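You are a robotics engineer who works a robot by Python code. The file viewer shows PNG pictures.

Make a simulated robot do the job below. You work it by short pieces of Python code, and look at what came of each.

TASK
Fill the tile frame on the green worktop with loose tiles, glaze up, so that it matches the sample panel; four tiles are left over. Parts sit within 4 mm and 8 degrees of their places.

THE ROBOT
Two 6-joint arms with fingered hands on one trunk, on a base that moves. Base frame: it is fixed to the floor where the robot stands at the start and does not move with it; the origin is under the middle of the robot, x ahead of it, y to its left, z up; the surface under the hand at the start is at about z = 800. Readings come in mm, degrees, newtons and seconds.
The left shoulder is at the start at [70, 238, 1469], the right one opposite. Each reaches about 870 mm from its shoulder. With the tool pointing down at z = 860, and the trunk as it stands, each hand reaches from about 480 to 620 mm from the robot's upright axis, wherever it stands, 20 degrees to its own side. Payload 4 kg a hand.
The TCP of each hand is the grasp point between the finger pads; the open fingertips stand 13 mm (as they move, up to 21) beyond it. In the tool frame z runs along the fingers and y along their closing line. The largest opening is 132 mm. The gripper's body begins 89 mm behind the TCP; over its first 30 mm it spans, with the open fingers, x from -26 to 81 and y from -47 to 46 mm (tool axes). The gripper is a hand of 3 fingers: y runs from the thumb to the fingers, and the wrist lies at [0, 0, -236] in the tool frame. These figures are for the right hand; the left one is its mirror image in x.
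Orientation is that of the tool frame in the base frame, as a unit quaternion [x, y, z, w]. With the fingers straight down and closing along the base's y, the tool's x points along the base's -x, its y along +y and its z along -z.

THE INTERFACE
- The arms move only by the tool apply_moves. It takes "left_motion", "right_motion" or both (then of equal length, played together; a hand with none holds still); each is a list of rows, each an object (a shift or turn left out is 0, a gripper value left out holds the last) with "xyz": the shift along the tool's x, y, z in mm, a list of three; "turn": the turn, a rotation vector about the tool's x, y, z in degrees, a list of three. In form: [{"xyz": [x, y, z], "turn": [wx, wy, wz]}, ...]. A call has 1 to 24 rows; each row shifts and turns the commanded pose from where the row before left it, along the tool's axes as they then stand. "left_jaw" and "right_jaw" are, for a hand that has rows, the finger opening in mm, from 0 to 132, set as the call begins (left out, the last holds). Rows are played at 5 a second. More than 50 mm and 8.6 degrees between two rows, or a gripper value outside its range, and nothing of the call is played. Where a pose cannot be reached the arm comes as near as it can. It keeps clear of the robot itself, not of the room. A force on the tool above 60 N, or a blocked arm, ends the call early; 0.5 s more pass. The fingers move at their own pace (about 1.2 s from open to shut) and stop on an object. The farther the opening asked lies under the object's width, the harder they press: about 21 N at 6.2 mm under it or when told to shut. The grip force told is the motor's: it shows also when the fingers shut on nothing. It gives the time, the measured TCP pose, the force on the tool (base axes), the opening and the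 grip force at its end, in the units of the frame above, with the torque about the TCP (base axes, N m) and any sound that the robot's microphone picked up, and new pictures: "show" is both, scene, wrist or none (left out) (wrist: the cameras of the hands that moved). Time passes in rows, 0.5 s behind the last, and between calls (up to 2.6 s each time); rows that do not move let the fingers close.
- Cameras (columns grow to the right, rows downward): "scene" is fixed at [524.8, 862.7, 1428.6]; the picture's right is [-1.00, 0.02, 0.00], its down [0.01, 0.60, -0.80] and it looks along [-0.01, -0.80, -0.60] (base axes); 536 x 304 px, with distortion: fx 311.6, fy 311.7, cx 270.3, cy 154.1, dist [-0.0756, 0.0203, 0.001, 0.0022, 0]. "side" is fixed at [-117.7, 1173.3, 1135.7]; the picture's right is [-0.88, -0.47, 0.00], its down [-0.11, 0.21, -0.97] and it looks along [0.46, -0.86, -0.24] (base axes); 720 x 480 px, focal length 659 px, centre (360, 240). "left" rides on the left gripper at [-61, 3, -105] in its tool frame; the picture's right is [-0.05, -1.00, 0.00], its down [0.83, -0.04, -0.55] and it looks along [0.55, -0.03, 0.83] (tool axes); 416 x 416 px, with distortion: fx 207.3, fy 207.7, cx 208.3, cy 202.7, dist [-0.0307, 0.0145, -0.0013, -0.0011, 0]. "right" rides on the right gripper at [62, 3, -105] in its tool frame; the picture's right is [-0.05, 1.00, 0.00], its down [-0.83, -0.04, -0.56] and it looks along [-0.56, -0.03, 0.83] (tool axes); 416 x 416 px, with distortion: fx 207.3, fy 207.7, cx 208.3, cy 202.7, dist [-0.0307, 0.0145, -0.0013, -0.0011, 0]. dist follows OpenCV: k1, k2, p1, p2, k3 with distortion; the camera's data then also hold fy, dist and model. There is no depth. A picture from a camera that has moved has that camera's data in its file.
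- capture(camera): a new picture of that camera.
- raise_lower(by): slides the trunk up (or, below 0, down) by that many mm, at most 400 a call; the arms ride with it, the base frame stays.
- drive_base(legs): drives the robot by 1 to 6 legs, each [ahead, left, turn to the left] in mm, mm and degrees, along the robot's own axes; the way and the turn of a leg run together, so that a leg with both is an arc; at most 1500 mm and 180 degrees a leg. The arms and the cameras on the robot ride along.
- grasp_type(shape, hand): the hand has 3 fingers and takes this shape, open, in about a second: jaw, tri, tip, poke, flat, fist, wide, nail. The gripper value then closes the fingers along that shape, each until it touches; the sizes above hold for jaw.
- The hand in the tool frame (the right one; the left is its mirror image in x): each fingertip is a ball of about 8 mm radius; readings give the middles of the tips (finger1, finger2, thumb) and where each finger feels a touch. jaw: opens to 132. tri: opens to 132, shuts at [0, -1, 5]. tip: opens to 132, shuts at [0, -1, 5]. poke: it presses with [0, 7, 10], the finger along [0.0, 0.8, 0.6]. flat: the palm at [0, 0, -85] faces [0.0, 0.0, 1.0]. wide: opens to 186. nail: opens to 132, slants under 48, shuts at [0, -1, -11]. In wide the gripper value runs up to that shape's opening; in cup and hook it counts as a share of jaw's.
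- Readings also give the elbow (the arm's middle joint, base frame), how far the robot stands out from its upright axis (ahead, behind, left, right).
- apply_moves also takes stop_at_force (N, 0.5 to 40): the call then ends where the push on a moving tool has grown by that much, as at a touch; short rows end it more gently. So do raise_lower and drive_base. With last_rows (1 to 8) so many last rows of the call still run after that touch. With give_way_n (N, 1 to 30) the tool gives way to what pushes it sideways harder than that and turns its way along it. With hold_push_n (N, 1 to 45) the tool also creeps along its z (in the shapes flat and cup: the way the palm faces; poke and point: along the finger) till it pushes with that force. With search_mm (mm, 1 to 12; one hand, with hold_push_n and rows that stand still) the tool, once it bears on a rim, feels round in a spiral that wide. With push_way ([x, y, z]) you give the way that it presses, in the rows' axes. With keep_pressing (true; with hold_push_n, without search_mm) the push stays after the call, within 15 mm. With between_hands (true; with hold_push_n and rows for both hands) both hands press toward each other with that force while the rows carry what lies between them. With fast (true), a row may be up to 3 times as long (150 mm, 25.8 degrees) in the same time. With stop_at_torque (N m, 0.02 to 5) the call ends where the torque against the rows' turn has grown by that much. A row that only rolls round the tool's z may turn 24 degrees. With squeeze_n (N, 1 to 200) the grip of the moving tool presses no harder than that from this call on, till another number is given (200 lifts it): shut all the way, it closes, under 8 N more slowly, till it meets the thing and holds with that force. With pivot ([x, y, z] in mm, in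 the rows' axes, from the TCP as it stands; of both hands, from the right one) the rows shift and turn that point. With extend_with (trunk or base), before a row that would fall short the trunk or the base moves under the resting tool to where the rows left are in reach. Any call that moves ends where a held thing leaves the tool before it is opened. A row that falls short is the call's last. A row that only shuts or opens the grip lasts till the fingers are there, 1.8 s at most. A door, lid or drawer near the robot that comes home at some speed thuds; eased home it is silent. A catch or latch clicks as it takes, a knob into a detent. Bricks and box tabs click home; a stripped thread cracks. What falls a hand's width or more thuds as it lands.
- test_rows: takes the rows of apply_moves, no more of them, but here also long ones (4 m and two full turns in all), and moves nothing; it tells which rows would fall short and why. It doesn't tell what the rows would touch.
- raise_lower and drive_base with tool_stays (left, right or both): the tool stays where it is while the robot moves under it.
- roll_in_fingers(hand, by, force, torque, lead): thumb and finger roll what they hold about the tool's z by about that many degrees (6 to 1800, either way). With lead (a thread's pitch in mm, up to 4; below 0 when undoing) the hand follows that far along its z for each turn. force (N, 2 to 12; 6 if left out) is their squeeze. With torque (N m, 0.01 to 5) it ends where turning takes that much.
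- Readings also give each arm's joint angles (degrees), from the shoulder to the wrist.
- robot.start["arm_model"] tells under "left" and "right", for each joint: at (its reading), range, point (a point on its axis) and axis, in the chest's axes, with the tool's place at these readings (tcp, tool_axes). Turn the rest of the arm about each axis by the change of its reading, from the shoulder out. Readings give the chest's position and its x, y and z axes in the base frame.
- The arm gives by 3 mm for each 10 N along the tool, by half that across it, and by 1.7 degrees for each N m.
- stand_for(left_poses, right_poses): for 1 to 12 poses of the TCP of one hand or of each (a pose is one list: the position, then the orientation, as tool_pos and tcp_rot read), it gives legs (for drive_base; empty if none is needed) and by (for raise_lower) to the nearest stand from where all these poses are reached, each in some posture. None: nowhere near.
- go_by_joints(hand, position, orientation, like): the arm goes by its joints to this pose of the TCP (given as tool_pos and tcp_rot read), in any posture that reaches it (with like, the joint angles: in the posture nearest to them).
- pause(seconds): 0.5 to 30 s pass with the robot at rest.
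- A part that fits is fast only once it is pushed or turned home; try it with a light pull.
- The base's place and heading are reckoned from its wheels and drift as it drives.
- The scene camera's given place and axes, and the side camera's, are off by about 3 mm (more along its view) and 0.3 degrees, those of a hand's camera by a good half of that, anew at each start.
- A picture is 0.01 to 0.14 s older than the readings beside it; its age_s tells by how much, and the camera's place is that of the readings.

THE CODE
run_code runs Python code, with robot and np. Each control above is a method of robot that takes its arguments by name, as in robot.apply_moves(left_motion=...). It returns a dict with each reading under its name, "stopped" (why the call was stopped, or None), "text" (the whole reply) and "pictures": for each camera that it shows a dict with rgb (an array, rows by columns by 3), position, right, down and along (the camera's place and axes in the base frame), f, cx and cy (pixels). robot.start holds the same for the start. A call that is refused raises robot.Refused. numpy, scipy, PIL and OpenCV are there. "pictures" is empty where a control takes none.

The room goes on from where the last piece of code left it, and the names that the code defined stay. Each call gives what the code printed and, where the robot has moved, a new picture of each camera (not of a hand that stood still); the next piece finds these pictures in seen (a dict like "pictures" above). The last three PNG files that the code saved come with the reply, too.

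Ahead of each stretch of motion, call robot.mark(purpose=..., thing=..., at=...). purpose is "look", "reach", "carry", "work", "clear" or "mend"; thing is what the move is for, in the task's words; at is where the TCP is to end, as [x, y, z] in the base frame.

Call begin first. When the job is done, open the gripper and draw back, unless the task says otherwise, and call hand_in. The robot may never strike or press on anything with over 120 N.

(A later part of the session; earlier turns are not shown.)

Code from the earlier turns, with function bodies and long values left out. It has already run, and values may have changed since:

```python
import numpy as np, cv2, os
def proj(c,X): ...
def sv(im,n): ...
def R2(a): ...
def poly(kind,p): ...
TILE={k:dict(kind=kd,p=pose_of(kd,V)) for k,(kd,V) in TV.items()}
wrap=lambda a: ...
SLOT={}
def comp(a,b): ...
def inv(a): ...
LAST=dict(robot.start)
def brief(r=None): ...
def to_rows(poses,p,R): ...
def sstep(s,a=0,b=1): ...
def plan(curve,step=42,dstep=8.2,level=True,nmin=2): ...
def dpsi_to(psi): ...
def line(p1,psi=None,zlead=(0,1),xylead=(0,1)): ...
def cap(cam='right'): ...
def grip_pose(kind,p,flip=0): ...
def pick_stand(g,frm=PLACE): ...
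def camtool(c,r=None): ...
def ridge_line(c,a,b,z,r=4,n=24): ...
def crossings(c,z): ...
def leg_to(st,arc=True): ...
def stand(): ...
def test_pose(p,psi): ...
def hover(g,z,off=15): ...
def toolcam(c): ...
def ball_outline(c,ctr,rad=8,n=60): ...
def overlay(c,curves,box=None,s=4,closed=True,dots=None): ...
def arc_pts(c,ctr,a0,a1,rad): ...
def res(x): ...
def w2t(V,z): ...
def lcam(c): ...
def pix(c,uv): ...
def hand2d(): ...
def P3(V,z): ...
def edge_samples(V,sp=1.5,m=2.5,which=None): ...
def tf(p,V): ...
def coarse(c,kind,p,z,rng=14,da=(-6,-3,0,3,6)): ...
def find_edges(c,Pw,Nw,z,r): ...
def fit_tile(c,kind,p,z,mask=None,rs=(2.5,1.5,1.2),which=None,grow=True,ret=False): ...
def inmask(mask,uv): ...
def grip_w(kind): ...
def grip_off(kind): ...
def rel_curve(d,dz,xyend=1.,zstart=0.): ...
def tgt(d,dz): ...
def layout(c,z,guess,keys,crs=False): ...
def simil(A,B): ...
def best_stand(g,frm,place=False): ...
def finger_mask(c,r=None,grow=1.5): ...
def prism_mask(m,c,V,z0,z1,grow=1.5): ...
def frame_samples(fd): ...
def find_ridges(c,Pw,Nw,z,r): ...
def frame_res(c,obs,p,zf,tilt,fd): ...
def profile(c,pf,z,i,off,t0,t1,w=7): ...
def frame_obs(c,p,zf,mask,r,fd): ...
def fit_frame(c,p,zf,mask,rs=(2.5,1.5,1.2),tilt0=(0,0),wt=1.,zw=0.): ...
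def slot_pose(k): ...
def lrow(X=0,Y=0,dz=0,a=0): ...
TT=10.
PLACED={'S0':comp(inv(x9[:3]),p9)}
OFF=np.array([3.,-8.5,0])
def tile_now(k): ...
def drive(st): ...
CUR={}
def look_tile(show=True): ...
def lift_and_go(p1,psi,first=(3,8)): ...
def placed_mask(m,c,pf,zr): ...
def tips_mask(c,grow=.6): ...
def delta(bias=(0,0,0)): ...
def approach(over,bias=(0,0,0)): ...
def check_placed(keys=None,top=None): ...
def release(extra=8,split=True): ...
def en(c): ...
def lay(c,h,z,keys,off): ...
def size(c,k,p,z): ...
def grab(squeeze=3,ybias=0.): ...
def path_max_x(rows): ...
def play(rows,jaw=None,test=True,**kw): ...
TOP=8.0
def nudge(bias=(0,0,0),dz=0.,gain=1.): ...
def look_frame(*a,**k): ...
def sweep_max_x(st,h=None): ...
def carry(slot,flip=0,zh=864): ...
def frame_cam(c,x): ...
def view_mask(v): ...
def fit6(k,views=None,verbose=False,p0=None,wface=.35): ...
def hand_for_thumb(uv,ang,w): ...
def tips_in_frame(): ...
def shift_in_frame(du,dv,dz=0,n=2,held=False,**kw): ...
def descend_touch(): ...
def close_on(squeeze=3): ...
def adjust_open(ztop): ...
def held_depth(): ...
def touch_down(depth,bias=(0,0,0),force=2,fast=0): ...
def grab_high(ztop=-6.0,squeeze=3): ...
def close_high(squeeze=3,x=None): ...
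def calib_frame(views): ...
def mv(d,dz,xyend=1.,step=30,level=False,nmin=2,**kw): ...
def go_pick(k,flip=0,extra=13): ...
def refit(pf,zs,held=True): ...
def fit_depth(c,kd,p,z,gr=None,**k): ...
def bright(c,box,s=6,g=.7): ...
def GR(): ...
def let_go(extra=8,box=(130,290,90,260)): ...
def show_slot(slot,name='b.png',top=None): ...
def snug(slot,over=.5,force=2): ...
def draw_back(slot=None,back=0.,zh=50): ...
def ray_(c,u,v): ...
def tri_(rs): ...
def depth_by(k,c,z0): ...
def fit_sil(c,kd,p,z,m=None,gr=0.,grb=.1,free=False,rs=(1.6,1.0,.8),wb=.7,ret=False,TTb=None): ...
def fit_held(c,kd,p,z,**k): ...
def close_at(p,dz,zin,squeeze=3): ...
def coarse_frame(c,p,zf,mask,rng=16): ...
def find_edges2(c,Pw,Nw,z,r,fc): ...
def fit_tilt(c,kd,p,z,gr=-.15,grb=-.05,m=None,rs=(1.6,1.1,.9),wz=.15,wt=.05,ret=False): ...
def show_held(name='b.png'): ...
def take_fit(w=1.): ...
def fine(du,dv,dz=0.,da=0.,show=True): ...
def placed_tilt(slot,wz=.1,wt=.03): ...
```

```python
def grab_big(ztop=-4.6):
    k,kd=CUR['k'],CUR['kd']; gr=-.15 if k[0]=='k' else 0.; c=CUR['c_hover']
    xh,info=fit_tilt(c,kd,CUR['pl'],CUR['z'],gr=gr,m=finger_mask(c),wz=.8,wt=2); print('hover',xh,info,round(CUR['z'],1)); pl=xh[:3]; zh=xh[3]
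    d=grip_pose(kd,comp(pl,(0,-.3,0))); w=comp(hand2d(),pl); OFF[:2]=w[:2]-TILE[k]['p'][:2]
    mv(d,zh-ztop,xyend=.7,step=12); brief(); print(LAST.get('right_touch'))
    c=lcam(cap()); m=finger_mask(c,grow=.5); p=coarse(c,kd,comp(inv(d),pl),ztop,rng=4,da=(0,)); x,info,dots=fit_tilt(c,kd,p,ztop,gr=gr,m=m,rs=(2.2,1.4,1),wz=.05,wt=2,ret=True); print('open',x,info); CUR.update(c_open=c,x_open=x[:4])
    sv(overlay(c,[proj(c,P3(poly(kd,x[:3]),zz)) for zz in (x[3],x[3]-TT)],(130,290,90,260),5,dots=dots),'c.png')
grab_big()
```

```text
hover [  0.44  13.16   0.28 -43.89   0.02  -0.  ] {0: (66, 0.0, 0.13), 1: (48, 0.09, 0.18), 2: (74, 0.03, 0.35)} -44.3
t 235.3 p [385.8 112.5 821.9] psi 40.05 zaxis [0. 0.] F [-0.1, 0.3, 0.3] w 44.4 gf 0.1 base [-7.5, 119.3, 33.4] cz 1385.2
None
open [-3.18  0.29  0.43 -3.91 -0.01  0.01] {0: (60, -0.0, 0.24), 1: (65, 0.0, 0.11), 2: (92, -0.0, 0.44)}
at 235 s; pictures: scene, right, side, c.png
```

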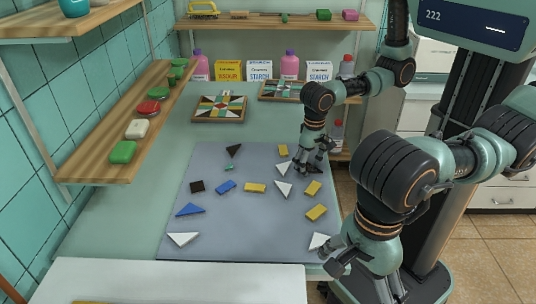

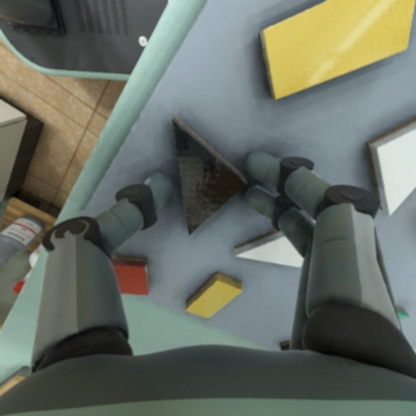

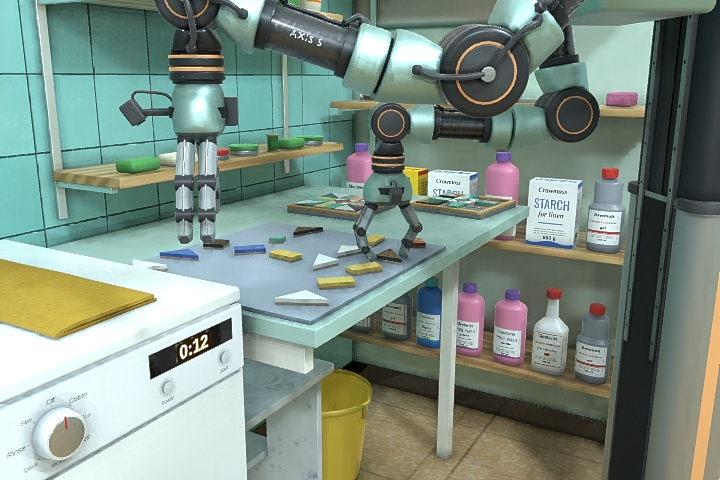

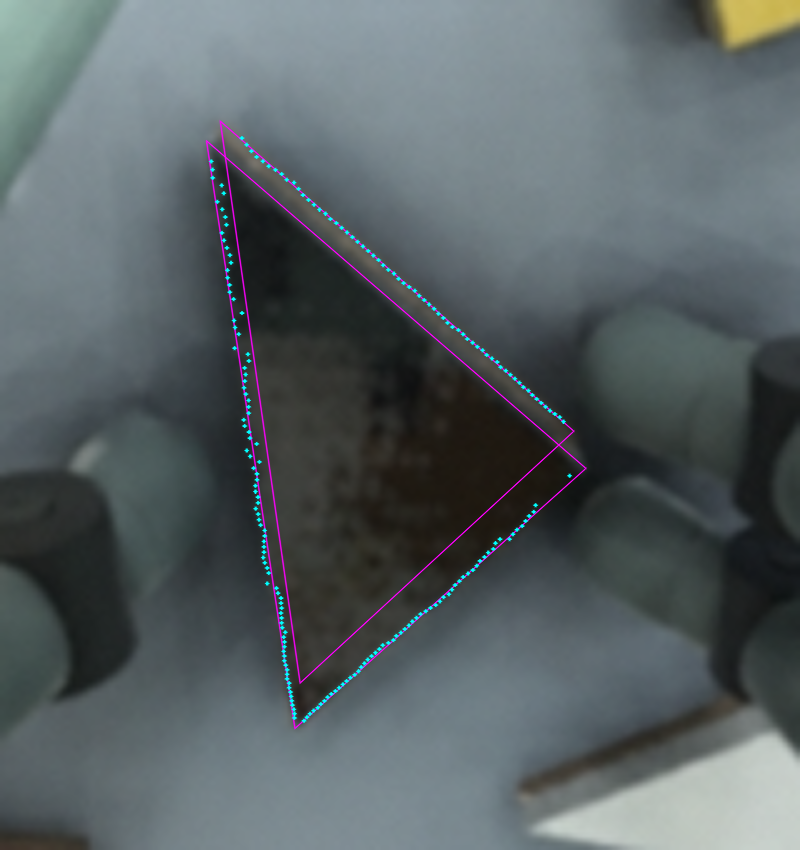

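```python
def close_at(p,dz,zin,squeeze=3):
    kd=CUR['kd']; d=grip_pose(kd,p); assert abs(dz)<3.5 and np.hypot(*d[:2])<5,(d,dz)
    r=play([lrow(d[0],d[1],dz,d[2])]+[lrow()]*3,jaw=0,squeeze_n=squeeze,test=False); brief(); print(r['right_fingertips'],r.get('right_touch'),r.get('right_mean force'))
    c=lcam(cap()); gr=-.15 if CUR['k'][0]=='k' else 0.
    x,info=fit_tilt(c,kd,comp(inv(d),p),zin,gr=gr,rs=(2.5,1.5,1),wz=.2,wt=1); print('shut',x,info)
    CUR.update(c_shut=c,inh=x[:3].copy(),inh_top=x[:3].copy(),zin=float(x[3]),c=c)
close_at(np.array([-3.18,-.1,.43]),0.1,-4.0); assert -5.4<CUR['zin']<-2.5
carry('K2',0)
```

```text
t 236.6 p [386.3 111.6 822.8] psi 40.46 zaxis [0. 0.] F [-0.2, 0.2, -0.4] w 28.6 gf 3.0 base [-7.5, 119.3, 33.4] cz 1385.1
[[11.9, 22.3, 5.9], [-12.3, 21.7, 6.0], [0.3, -22.9, 4.4]] [[7.0, 16.7, 4.8], [-7.1, 18.4, 6.1], [-1.0, -16.4, 4.5]] [0.03, 0.11, -0.08]
shut [-2.43  0.6  -0.34 -4.36 -0.11 -0.09] {0: (49, -0.0, 0.2), 1: (50, -0.0, 0.1), 2: (75, 0.02, 0.4)}
stand [-3.6 60.  -2. ] goal [ 383.6 -519.1  -53.1] arm first True
t 240.3 p [ 643.9 -134.7  865.8] psi -17.41 zaxis [0.02 0.16] F [-0.6, -0.2, -0.4] w 28.1 gf 3.0 base [-7.5, 119.3, 33.4] cz 1385.9
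[[6.9, 18.1, 5.5], [-7.2, 18.2, 5.9], [-0.1, -15.9, 5.3]]
t 242.9 p [ 382.6 -515.7  866.4] psi -52.19 zaxis [-0.22 -0.07] F [0.0, -0.4, -0.8] w 27.8 gf 2.6 base [-10.4, 62.4, -1.1] cz 1385.0
coarse shift [1. 0. 0.]
frame [-10.68  85.57  43.93 -49.96  -0.07  -0.22] [(40, 0.02), (58, 0.1), (80, 0.09)] rib z 816.4
held [-2.03  0.79 -0.11] {'grow': np.float64(-0.34), 'n': 92, 'edge': {0: 0.0, 1: -0.0, 2: 0.01}, 'rms': 0.1} was [-2.43  0.6  -0.34] | off goal [-2.38  3.85  0.73] bottom over ribs 35.6
held [-1.67  0.41 -0.71 -4.68 -2.99  1.51] {0: (49, 0.0, 0.08), 1: (4, -0.04, 0.16), 2: (76, 0.0, 0.25)} -> foot [-2.14  0.57 -0.71]
foot off goal [-2.19  3.62  0.36]
at 243 s; pictures: scene, right, left, side, a.png, b.png
```

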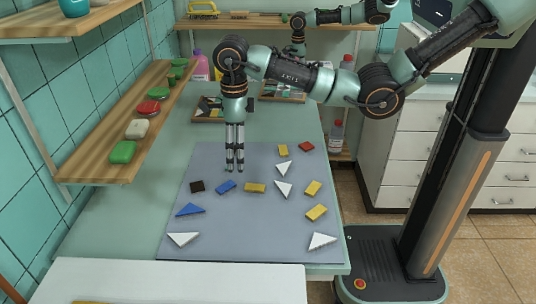

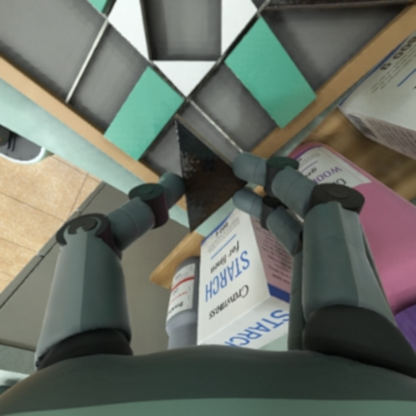

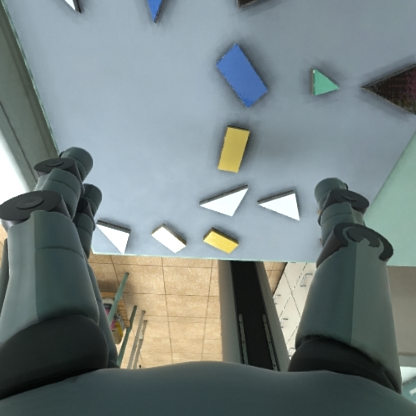

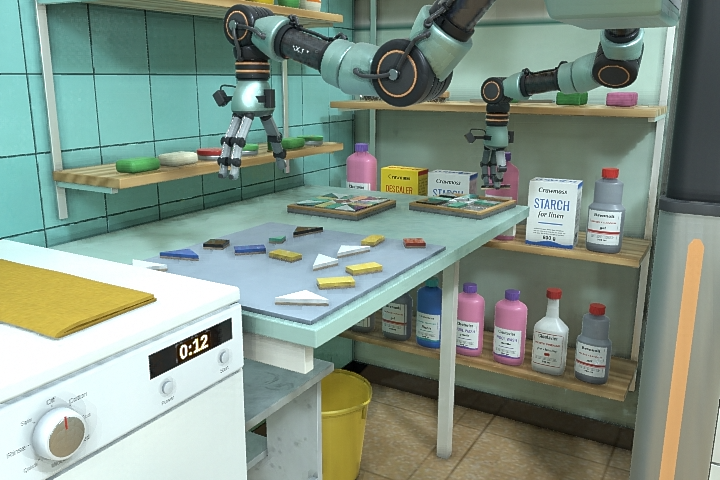

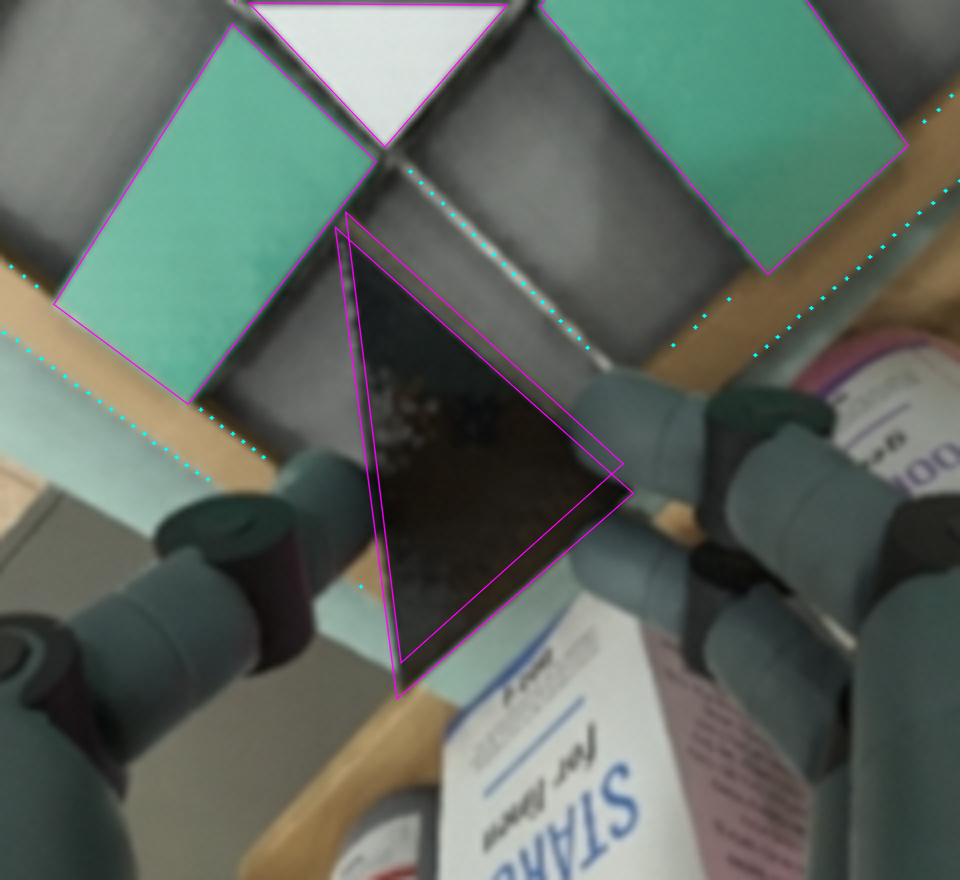

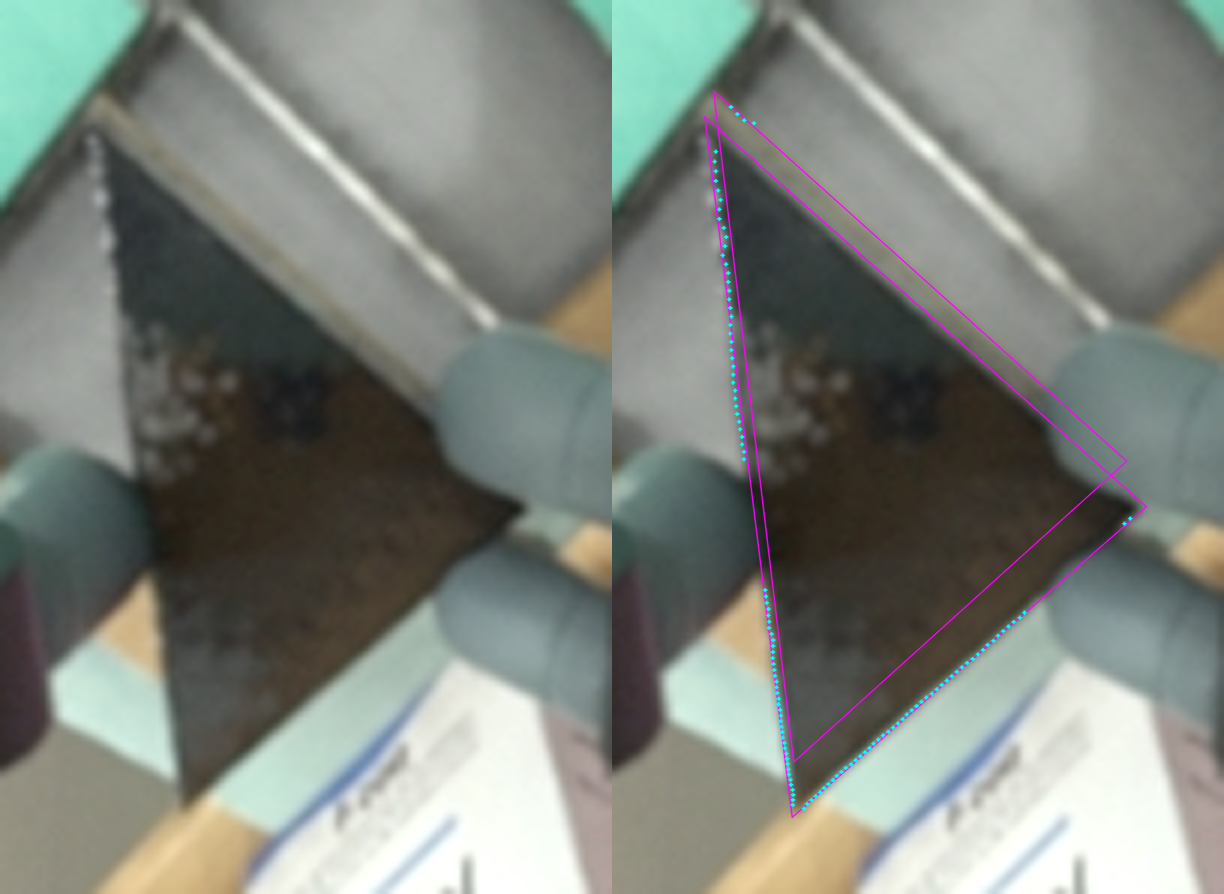

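```python
print(fit_tilt(CUR['c_air'],'big',CUR['inh'],CUR['zin'],wz=.3,wt=.2))
CUR['inh']=np.array([-2.25,.75,-.3]); CUR['inh_top']=CUR['inh'].copy()
for k in ('K1','K2'): i=int(k[1]); SLOT[k]=('big',np.r_[R2(90*i)@np.array([50.63,70.67]),wrap(135+90*i)])
CUR['goal']=SLOT['K2'][1].copy(); approach(6.5)
```

```text
(array([-2.15, -0.96, -0.31, -6.11, -1.53, -0.18]), {0: (49, 0.0, 0.15), 1: (14, -0.1, 0.12), 2: (76, -0.0, 0.11)})
t 244.0 p [ 383.4 -519.4  838. ] psi -52.55 zaxis [-0.11 -0.04] F [-0.4, 0.7, -0.7] w 27.8 gf 3.5 base [-10.4, 62.3, -1.1] cz 1385.6
frame [-15.06  85.6   44.37 -21.76   0.34  -0.25] [(31, 0.06), (39, 0.21), (78, 0.12)] rib z 816.2
held [-1.93  0.7  -0.36] {'grow': np.float64(-0.41), 'n': 88, 'edge': {0: -0.0, 1: -0.01, 2: 0.04}, 'rms': 0.11} was [-2.25  0.75 -0.3 ] | off goal [0.45 1.06 0.33] bottom over ribs 7.4
held [-1.6  -0.09 -0.9  -5.03 -3.99  2.27] {0: (49, 0.0, 0.11), 1: (43, -0.0, 0.2), 2: (66, 0.02, 0.36)} -> foot [-2.24  0.2  -0.9 ]
foot off goal [ 0.07  0.66 -0.27]
at 244 s; pictures: scene, right, side, a.png, b.png
```

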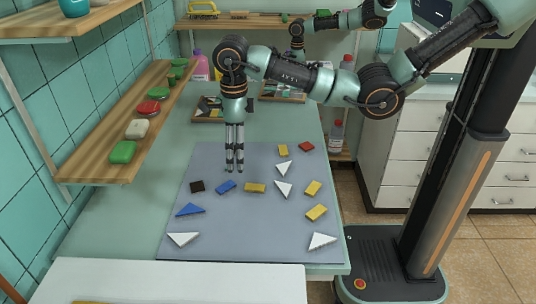

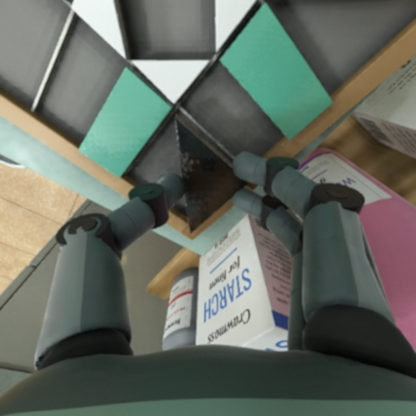

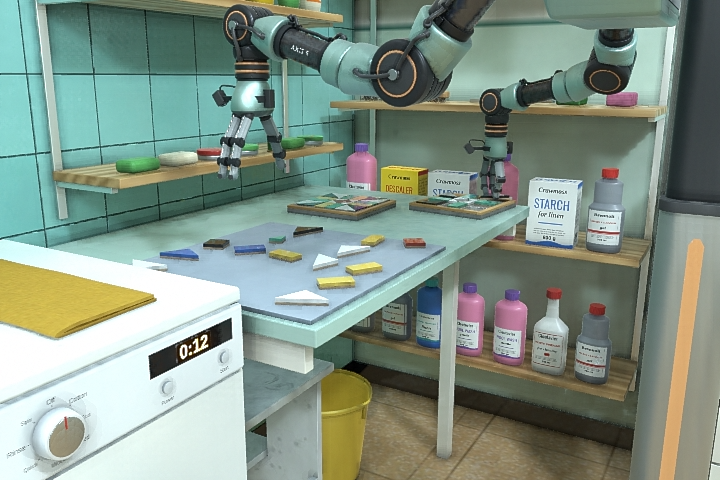

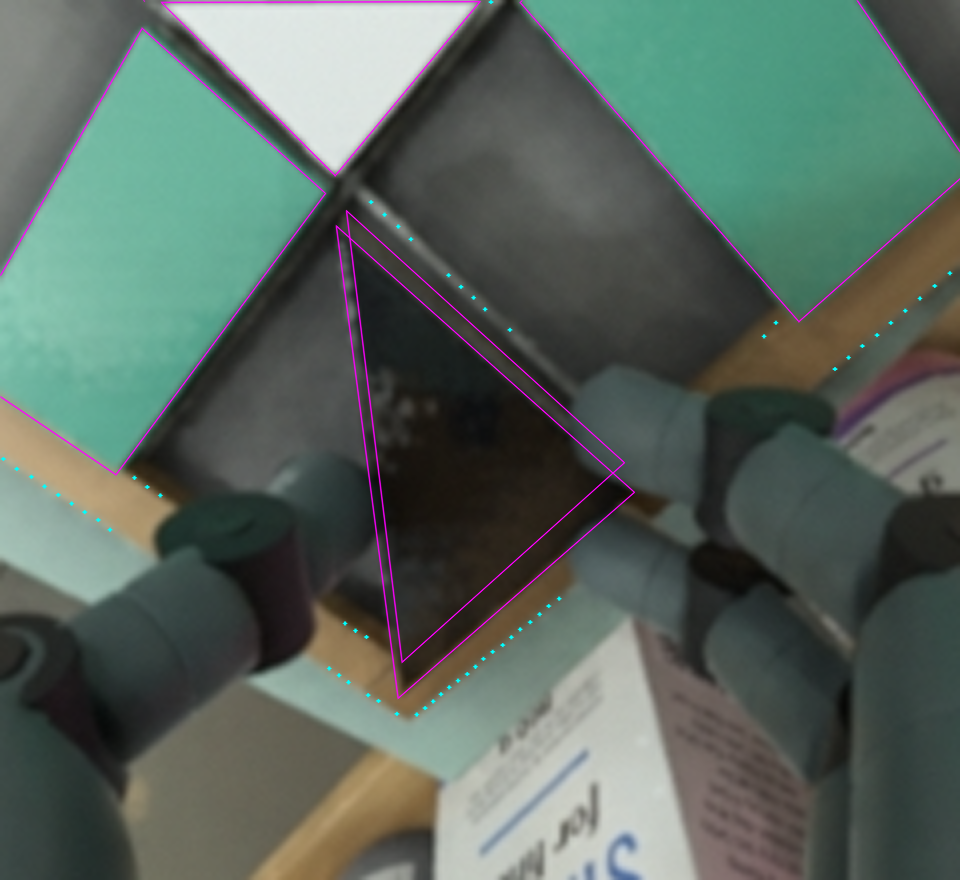

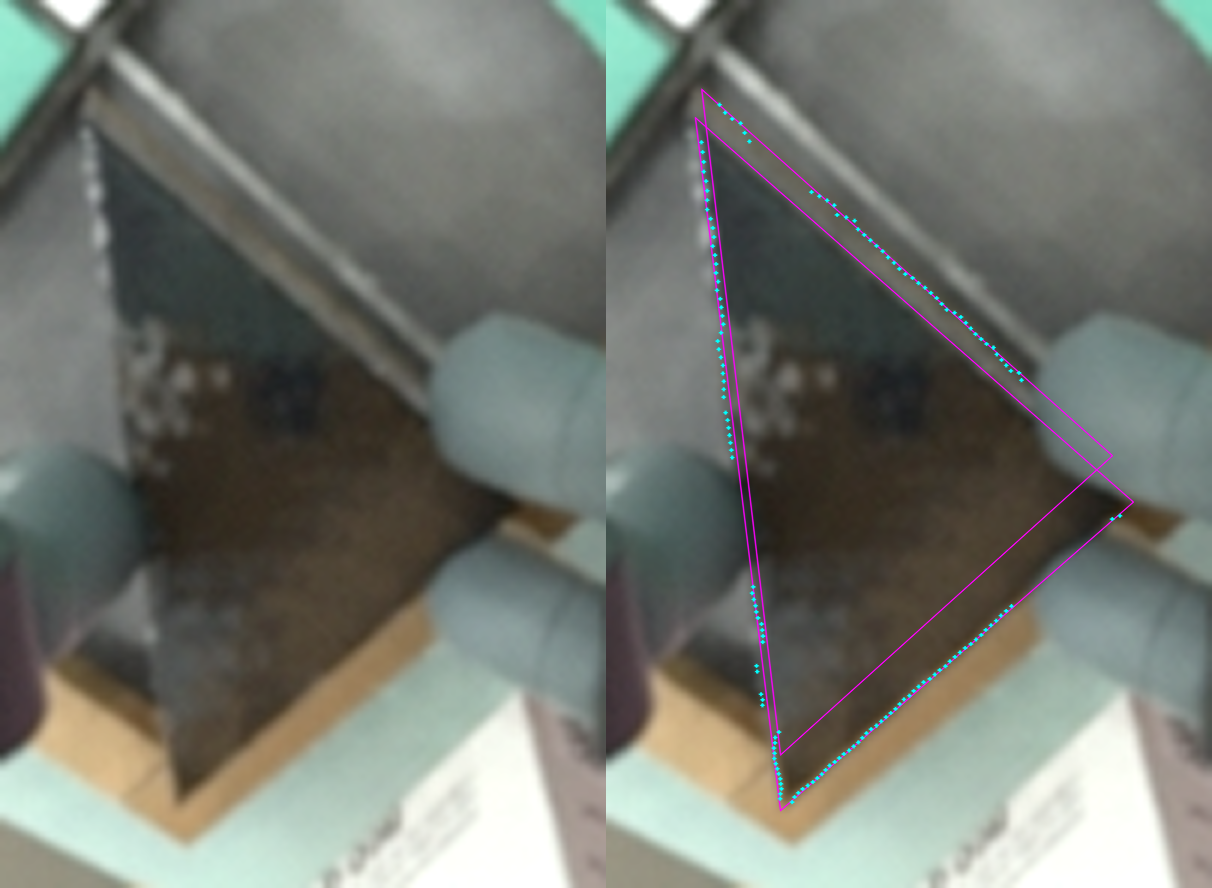

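```python
x=CUR['x']; look_frame(pf=x[:3],zf=x[3]); print(x.round(2))
```

```text
frame [-15.06  85.66  44.4  -21.65   0.42  -0.26] [(31, 0.07), (39, 0.19), (79, 0.1)] rib z 816.3
held [-1.91  0.69 -0.37] {'grow': np.float64(-0.42), 'n': 87, 'edge': {0: -0.0, 1: -0.0, 2: -0.0}, 'rms': 0.1} was [-2.25  0.75 -0.3 ] | off goal [0.37 1.05 0.3 ] bottom over ribs 7.3
[-15.06  85.6   44.37 -21.76   0.34  -0.25]
at 244 s; pictures: a.png
```

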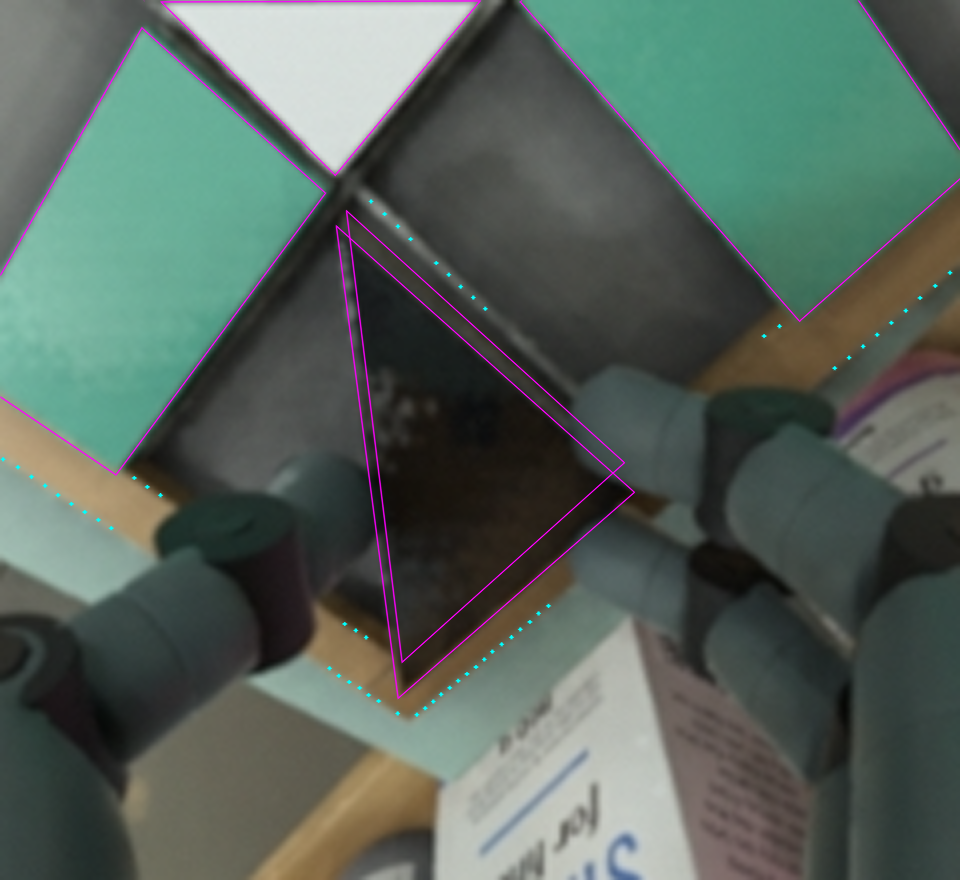

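```python
fine(-.15,-.3,-2.3)
```

```text
t 244.5 p [ 384.6 -519.8  833.7] psi -52.55 zaxis [-0.11 -0.04] F [-0.9, 0.5, 1.4] w 27.9 gf 2.7 base [-10.4, 62.3, -1.1] cz 1385.6
frame [-15.91  85.85  44.48 -18.33   0.41  -0.44] [(22, 0.12), (38, 0.11), (78, 0.11)] rib z 815.4
held [-1.95  0.61 -0.62] {'grow': np.float64(-0.37), 'n': 87, 'edge': {0: 0.0, 1: -0.0, 2: 0.01}, 'rms': 0.1} was [-2.25  0.75 -0.3 ] | off goal [0.75 0.39 0.22] bottom over ribs 4.0
asked [-0.15 -0.3  -2.3   0.  ] got [ 0.37 -0.66 -3.32 -0.08] joints [ 0.3 -0.5  0.  -0.9 -0.4  0.4 -0.5]
held [-1.47 -0.12 -1.36 -4.12 -6.55  4.05] {0: (49, 0.0, 0.11), 1: (49, -0.0, 0.19), 2: (70, 0.01, 0.36)} -> foot [-2.57  0.48 -1.36]
foot off goal [ 0.33  0.42 -0.84]
at 245 s; pictures: scene, right, side, a.png, b.png
```

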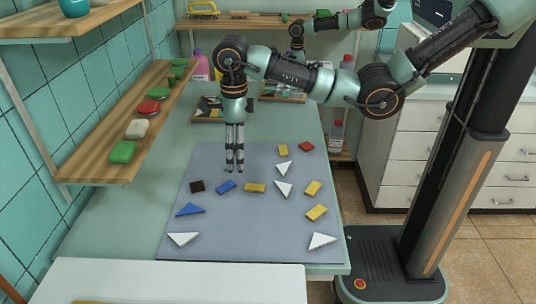

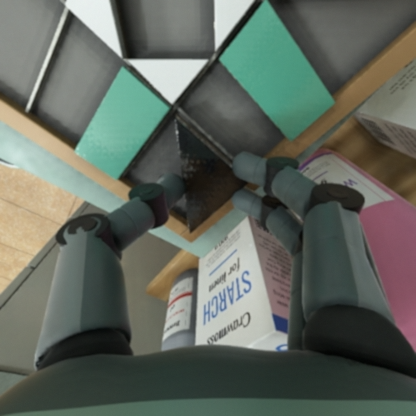

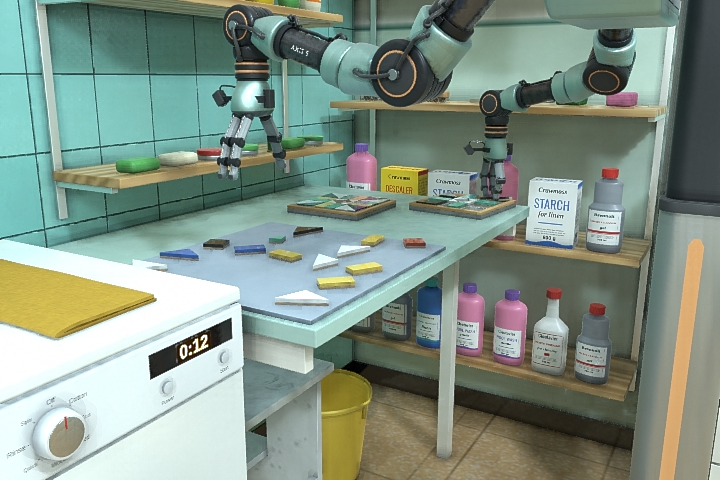

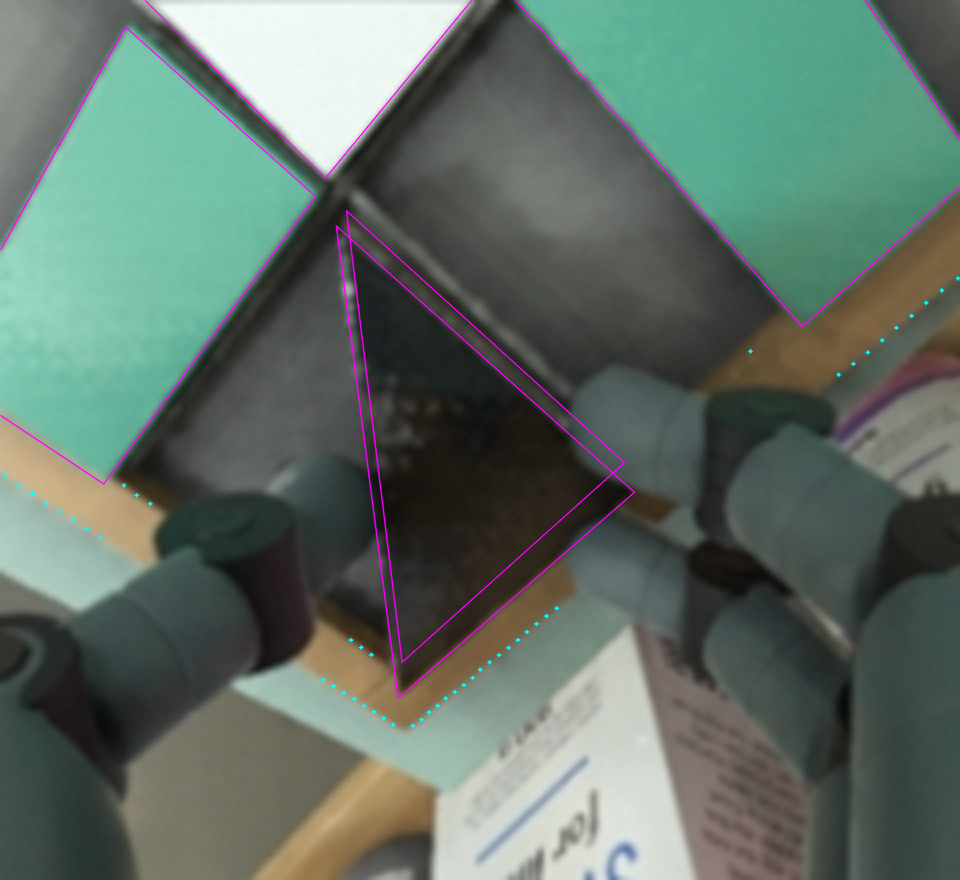

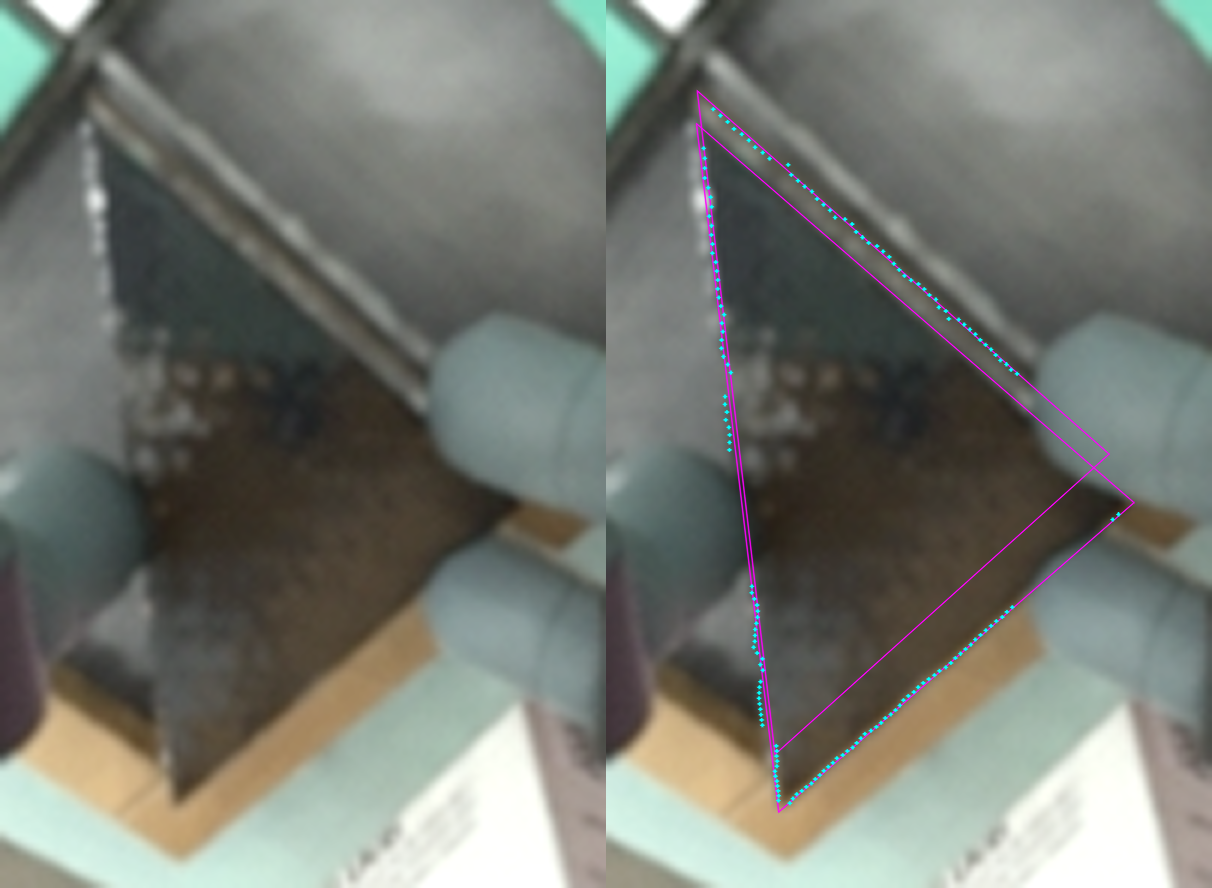

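```python
CUR['inh_top']=CUR['inh'].copy(); fine(-.75,-.15,.4)
```

```text
t 245.0 p [ 384.1 -520.3  833.7] psi -52.55 zaxis [-0.07 -0.15] F [0.4, 0.7, 1.2] w 27.9 gf 3.2 base [-10.4, 62.4, -1.1] cz 1385.6
frame [-15.92  86.52  44.43 -18.42   0.31  -0.38] [(21, 0.08), (37, 0.12), (77, 0.12)] rib z 815.3
held [-2.07  0.68 -0.79] {'grow': np.float64(-0.36), 'n': 88, 'edge': {0: -0.01, 1: 0.0, 2: 0.02}, 'rms': 0.09} was [-2.25  0.75 -0.3 ] | off goal [ 0.34 -0.15  0.27] bottom over ribs 4.1
asked [-0.75 -0.15  0.4   0.  ] got [-0.4  -0.54  0.09  0.05] joints [-0.1  0.2  0.   0.   0.1  0.1  0. ]
held [-1.73 -0.16 -1.41 -4.59 -5.06  3.13] {0: (49, -0.0, 0.06), 1: (50, 0.0, 0.21), 2: (69, 0.01, 0.33)} -> foot [-2.56  0.28 -1.41]
foot off goal [-0.21 -0.26 -0.84]
at 245 s; pictures: scene, side, a.png, b.png
```

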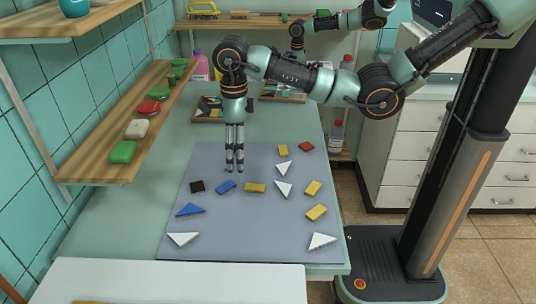

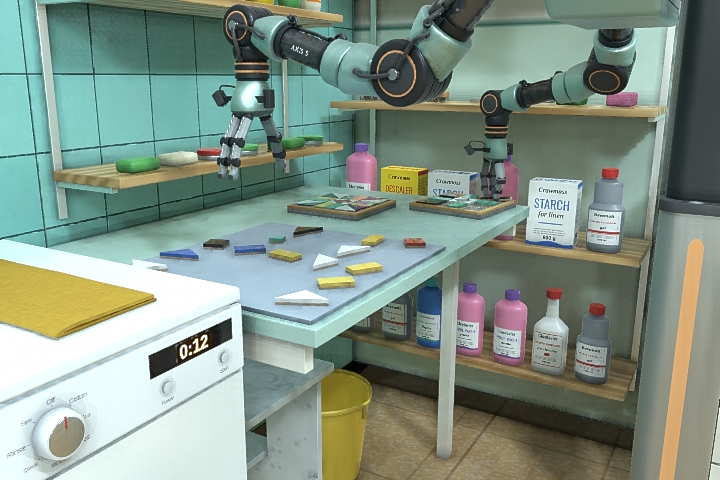

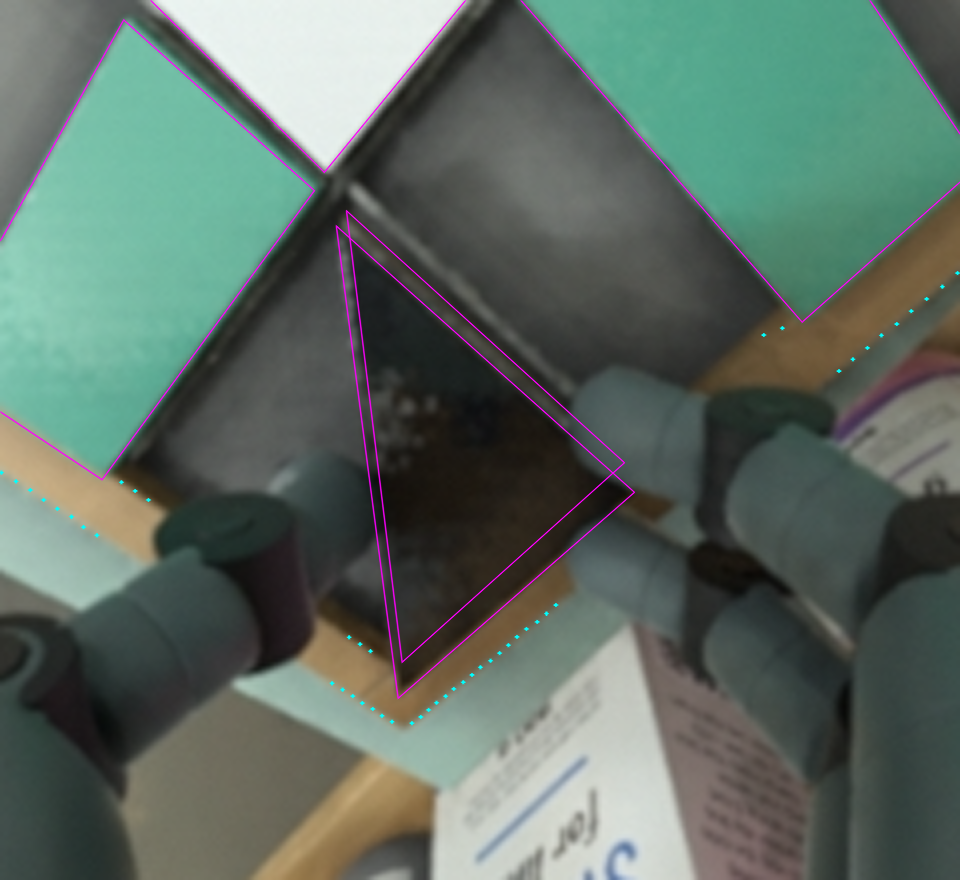

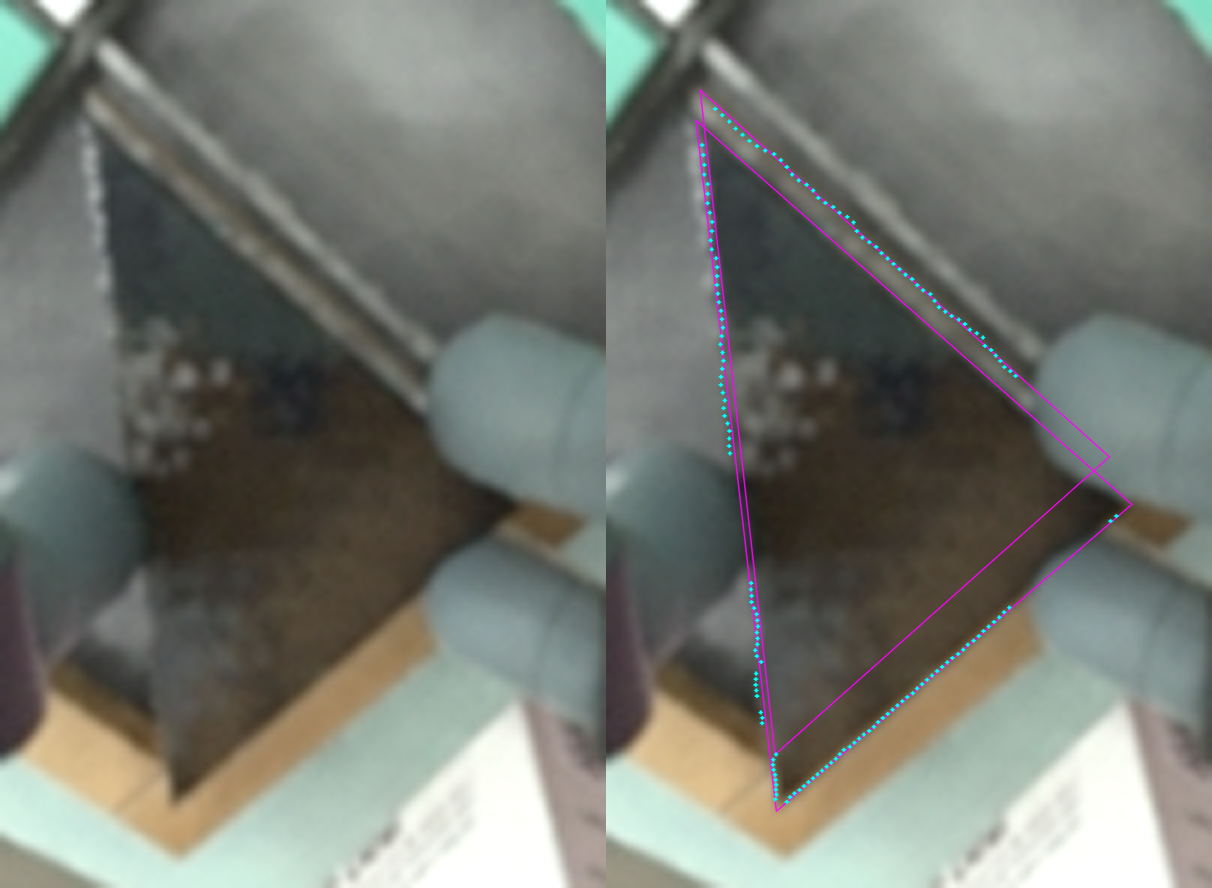

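```python
let_go(8)
```

```text
t 246.0 p [ 383.8 -519.7  833.9] psi -52.66 zaxis [-0.18 -0.18] F [0.0, -0.1, 1.7] w 33.3 gf 0.0 base [-10.4, 62.3, -1.1] cz 1385.6
[[12.1, 24.5, 4.9], [-11.9, 25.0, 4.3], [0.1, -26.7, 3.5]] [None, [-9.4, 23.4, 14.7], None]
frame [-15.35  87.67  44.4  -18.02   0.36  -0.04] [(33, 0.08), (41, 0.17), (79, 0.15)] rib z 815.9
before [-50.29 -70.82 -44.73]
K2 [-50.94 -70.59 -45.81] off [-0.31  0.08 -0.81] {'grow': np.float64(-0.42), 'n': 106, 'edge': {0: 0.01, 1: 0.0, 2: 0.02}, 'rms': 0.09}
[array([-24.4, -81.9,  13.1]), array([-40.8, -99.4,  13.7]), array([-69.4, -54.6,  14.5])]
at 246 s; pictures: scene, right, side, a.png, b.png
```

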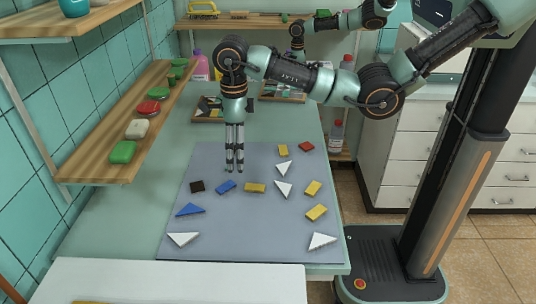

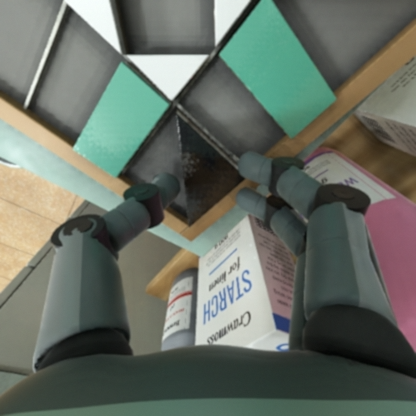

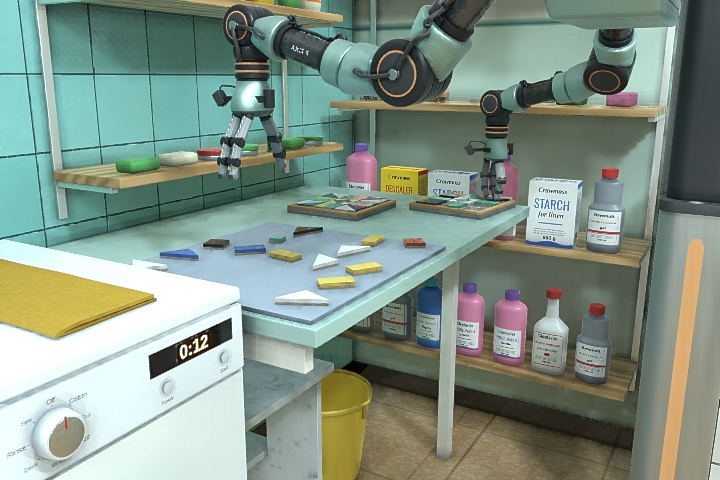

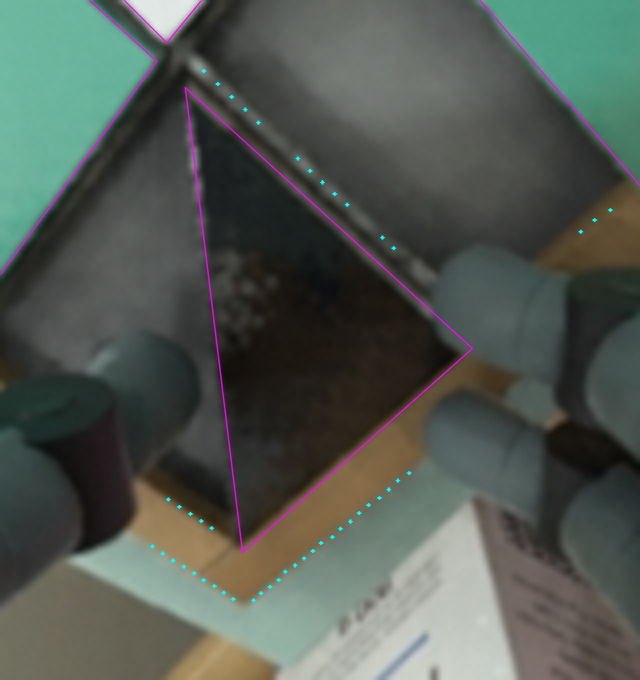

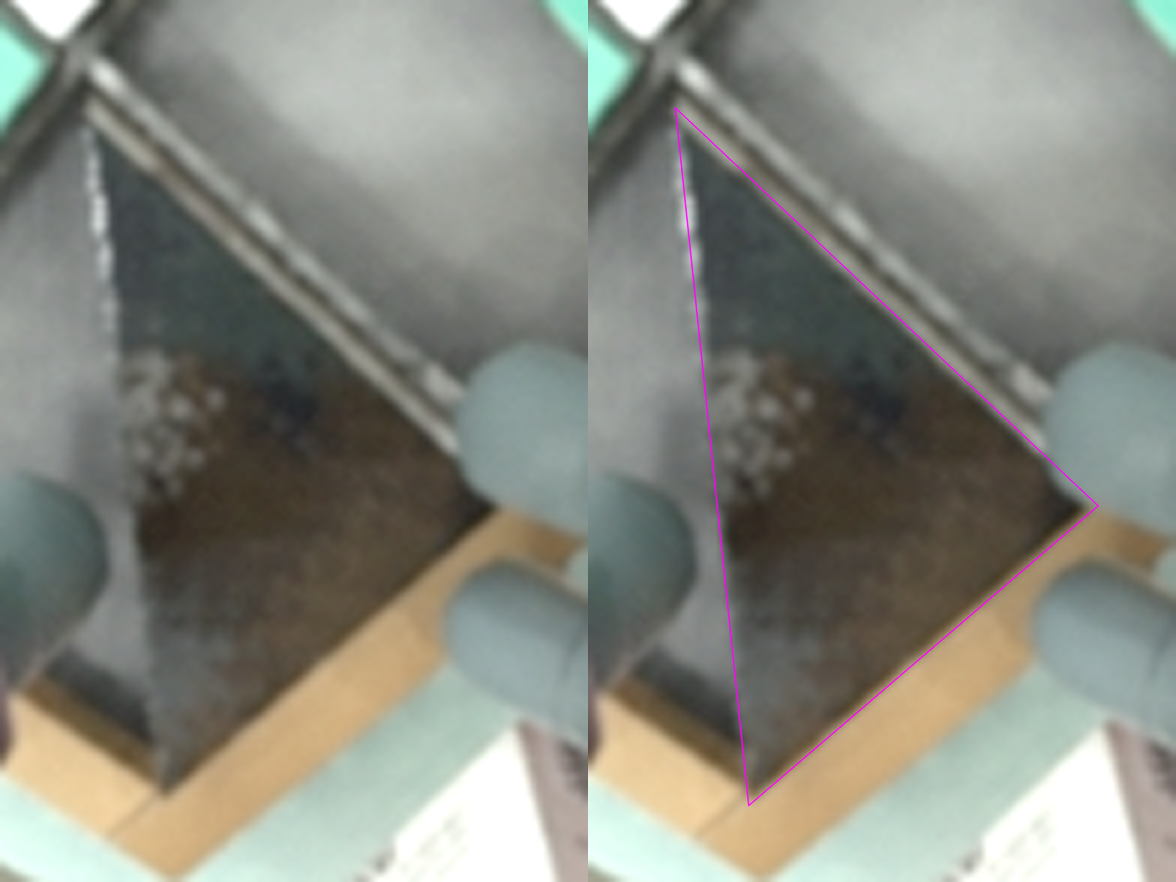

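```python
draw_back(); go_pick('k2',0)
```

```text
t 247.2 p [ 374.1 -525.8  865.7] psi -52.55 zaxis [-0.07 -0.15] F [-0.3, 0.0, -0.4] w 34.6 gf 0.0 base [-10.4, 62.3, -1.1] cz 1385.5
frame [-14.34  97.97  44.23 -50.31   0.34   0.01] [(20, 0.04), (34, 0.07), (110, 0.1)] rib z 815.4
K2 [-50.65 -70.94 -45.45] off [-0.02 -0.27 -0.45] {'grow': np.float64(-0.53), 'n': 118, 'edge': {0: -0.0, 1: 0.01, 2: 0.07}, 'rms': 0.1}
K2 pose [-50.95 -71.44 -46.71] dz 1.0 tilt [-2.7  8.1] grow -0.24 corners [(-89, -89, 0.3), (-33, -91, -2.6), (-31, -35, 5.3)] views 2
stand [ 25. 100.  12.] grip [635.6   6.7 -19.3]
t 252.4 p [633.2  -6.2 864.2] psi -19.47 zaxis [-0.03 -0.16] F [-0.6, 0.0, 0.1] w 42.5 gf 0.0 base [23.7, 101.7, 11.3] cz 1385.7
hover miss [ 1.6 -1.6  1.2]
tile [-6.8  16.7  -0.16] expected [-4.3 12.9  0.2] {'grow': np.float64(0.0), 'n': 102, 'edge': {0: -0.01, 1: 0.0, 2: 0.01}, 'rms': 0.1}
at 252 s; pictures: scene, right, left, side, b.png, a.png
```

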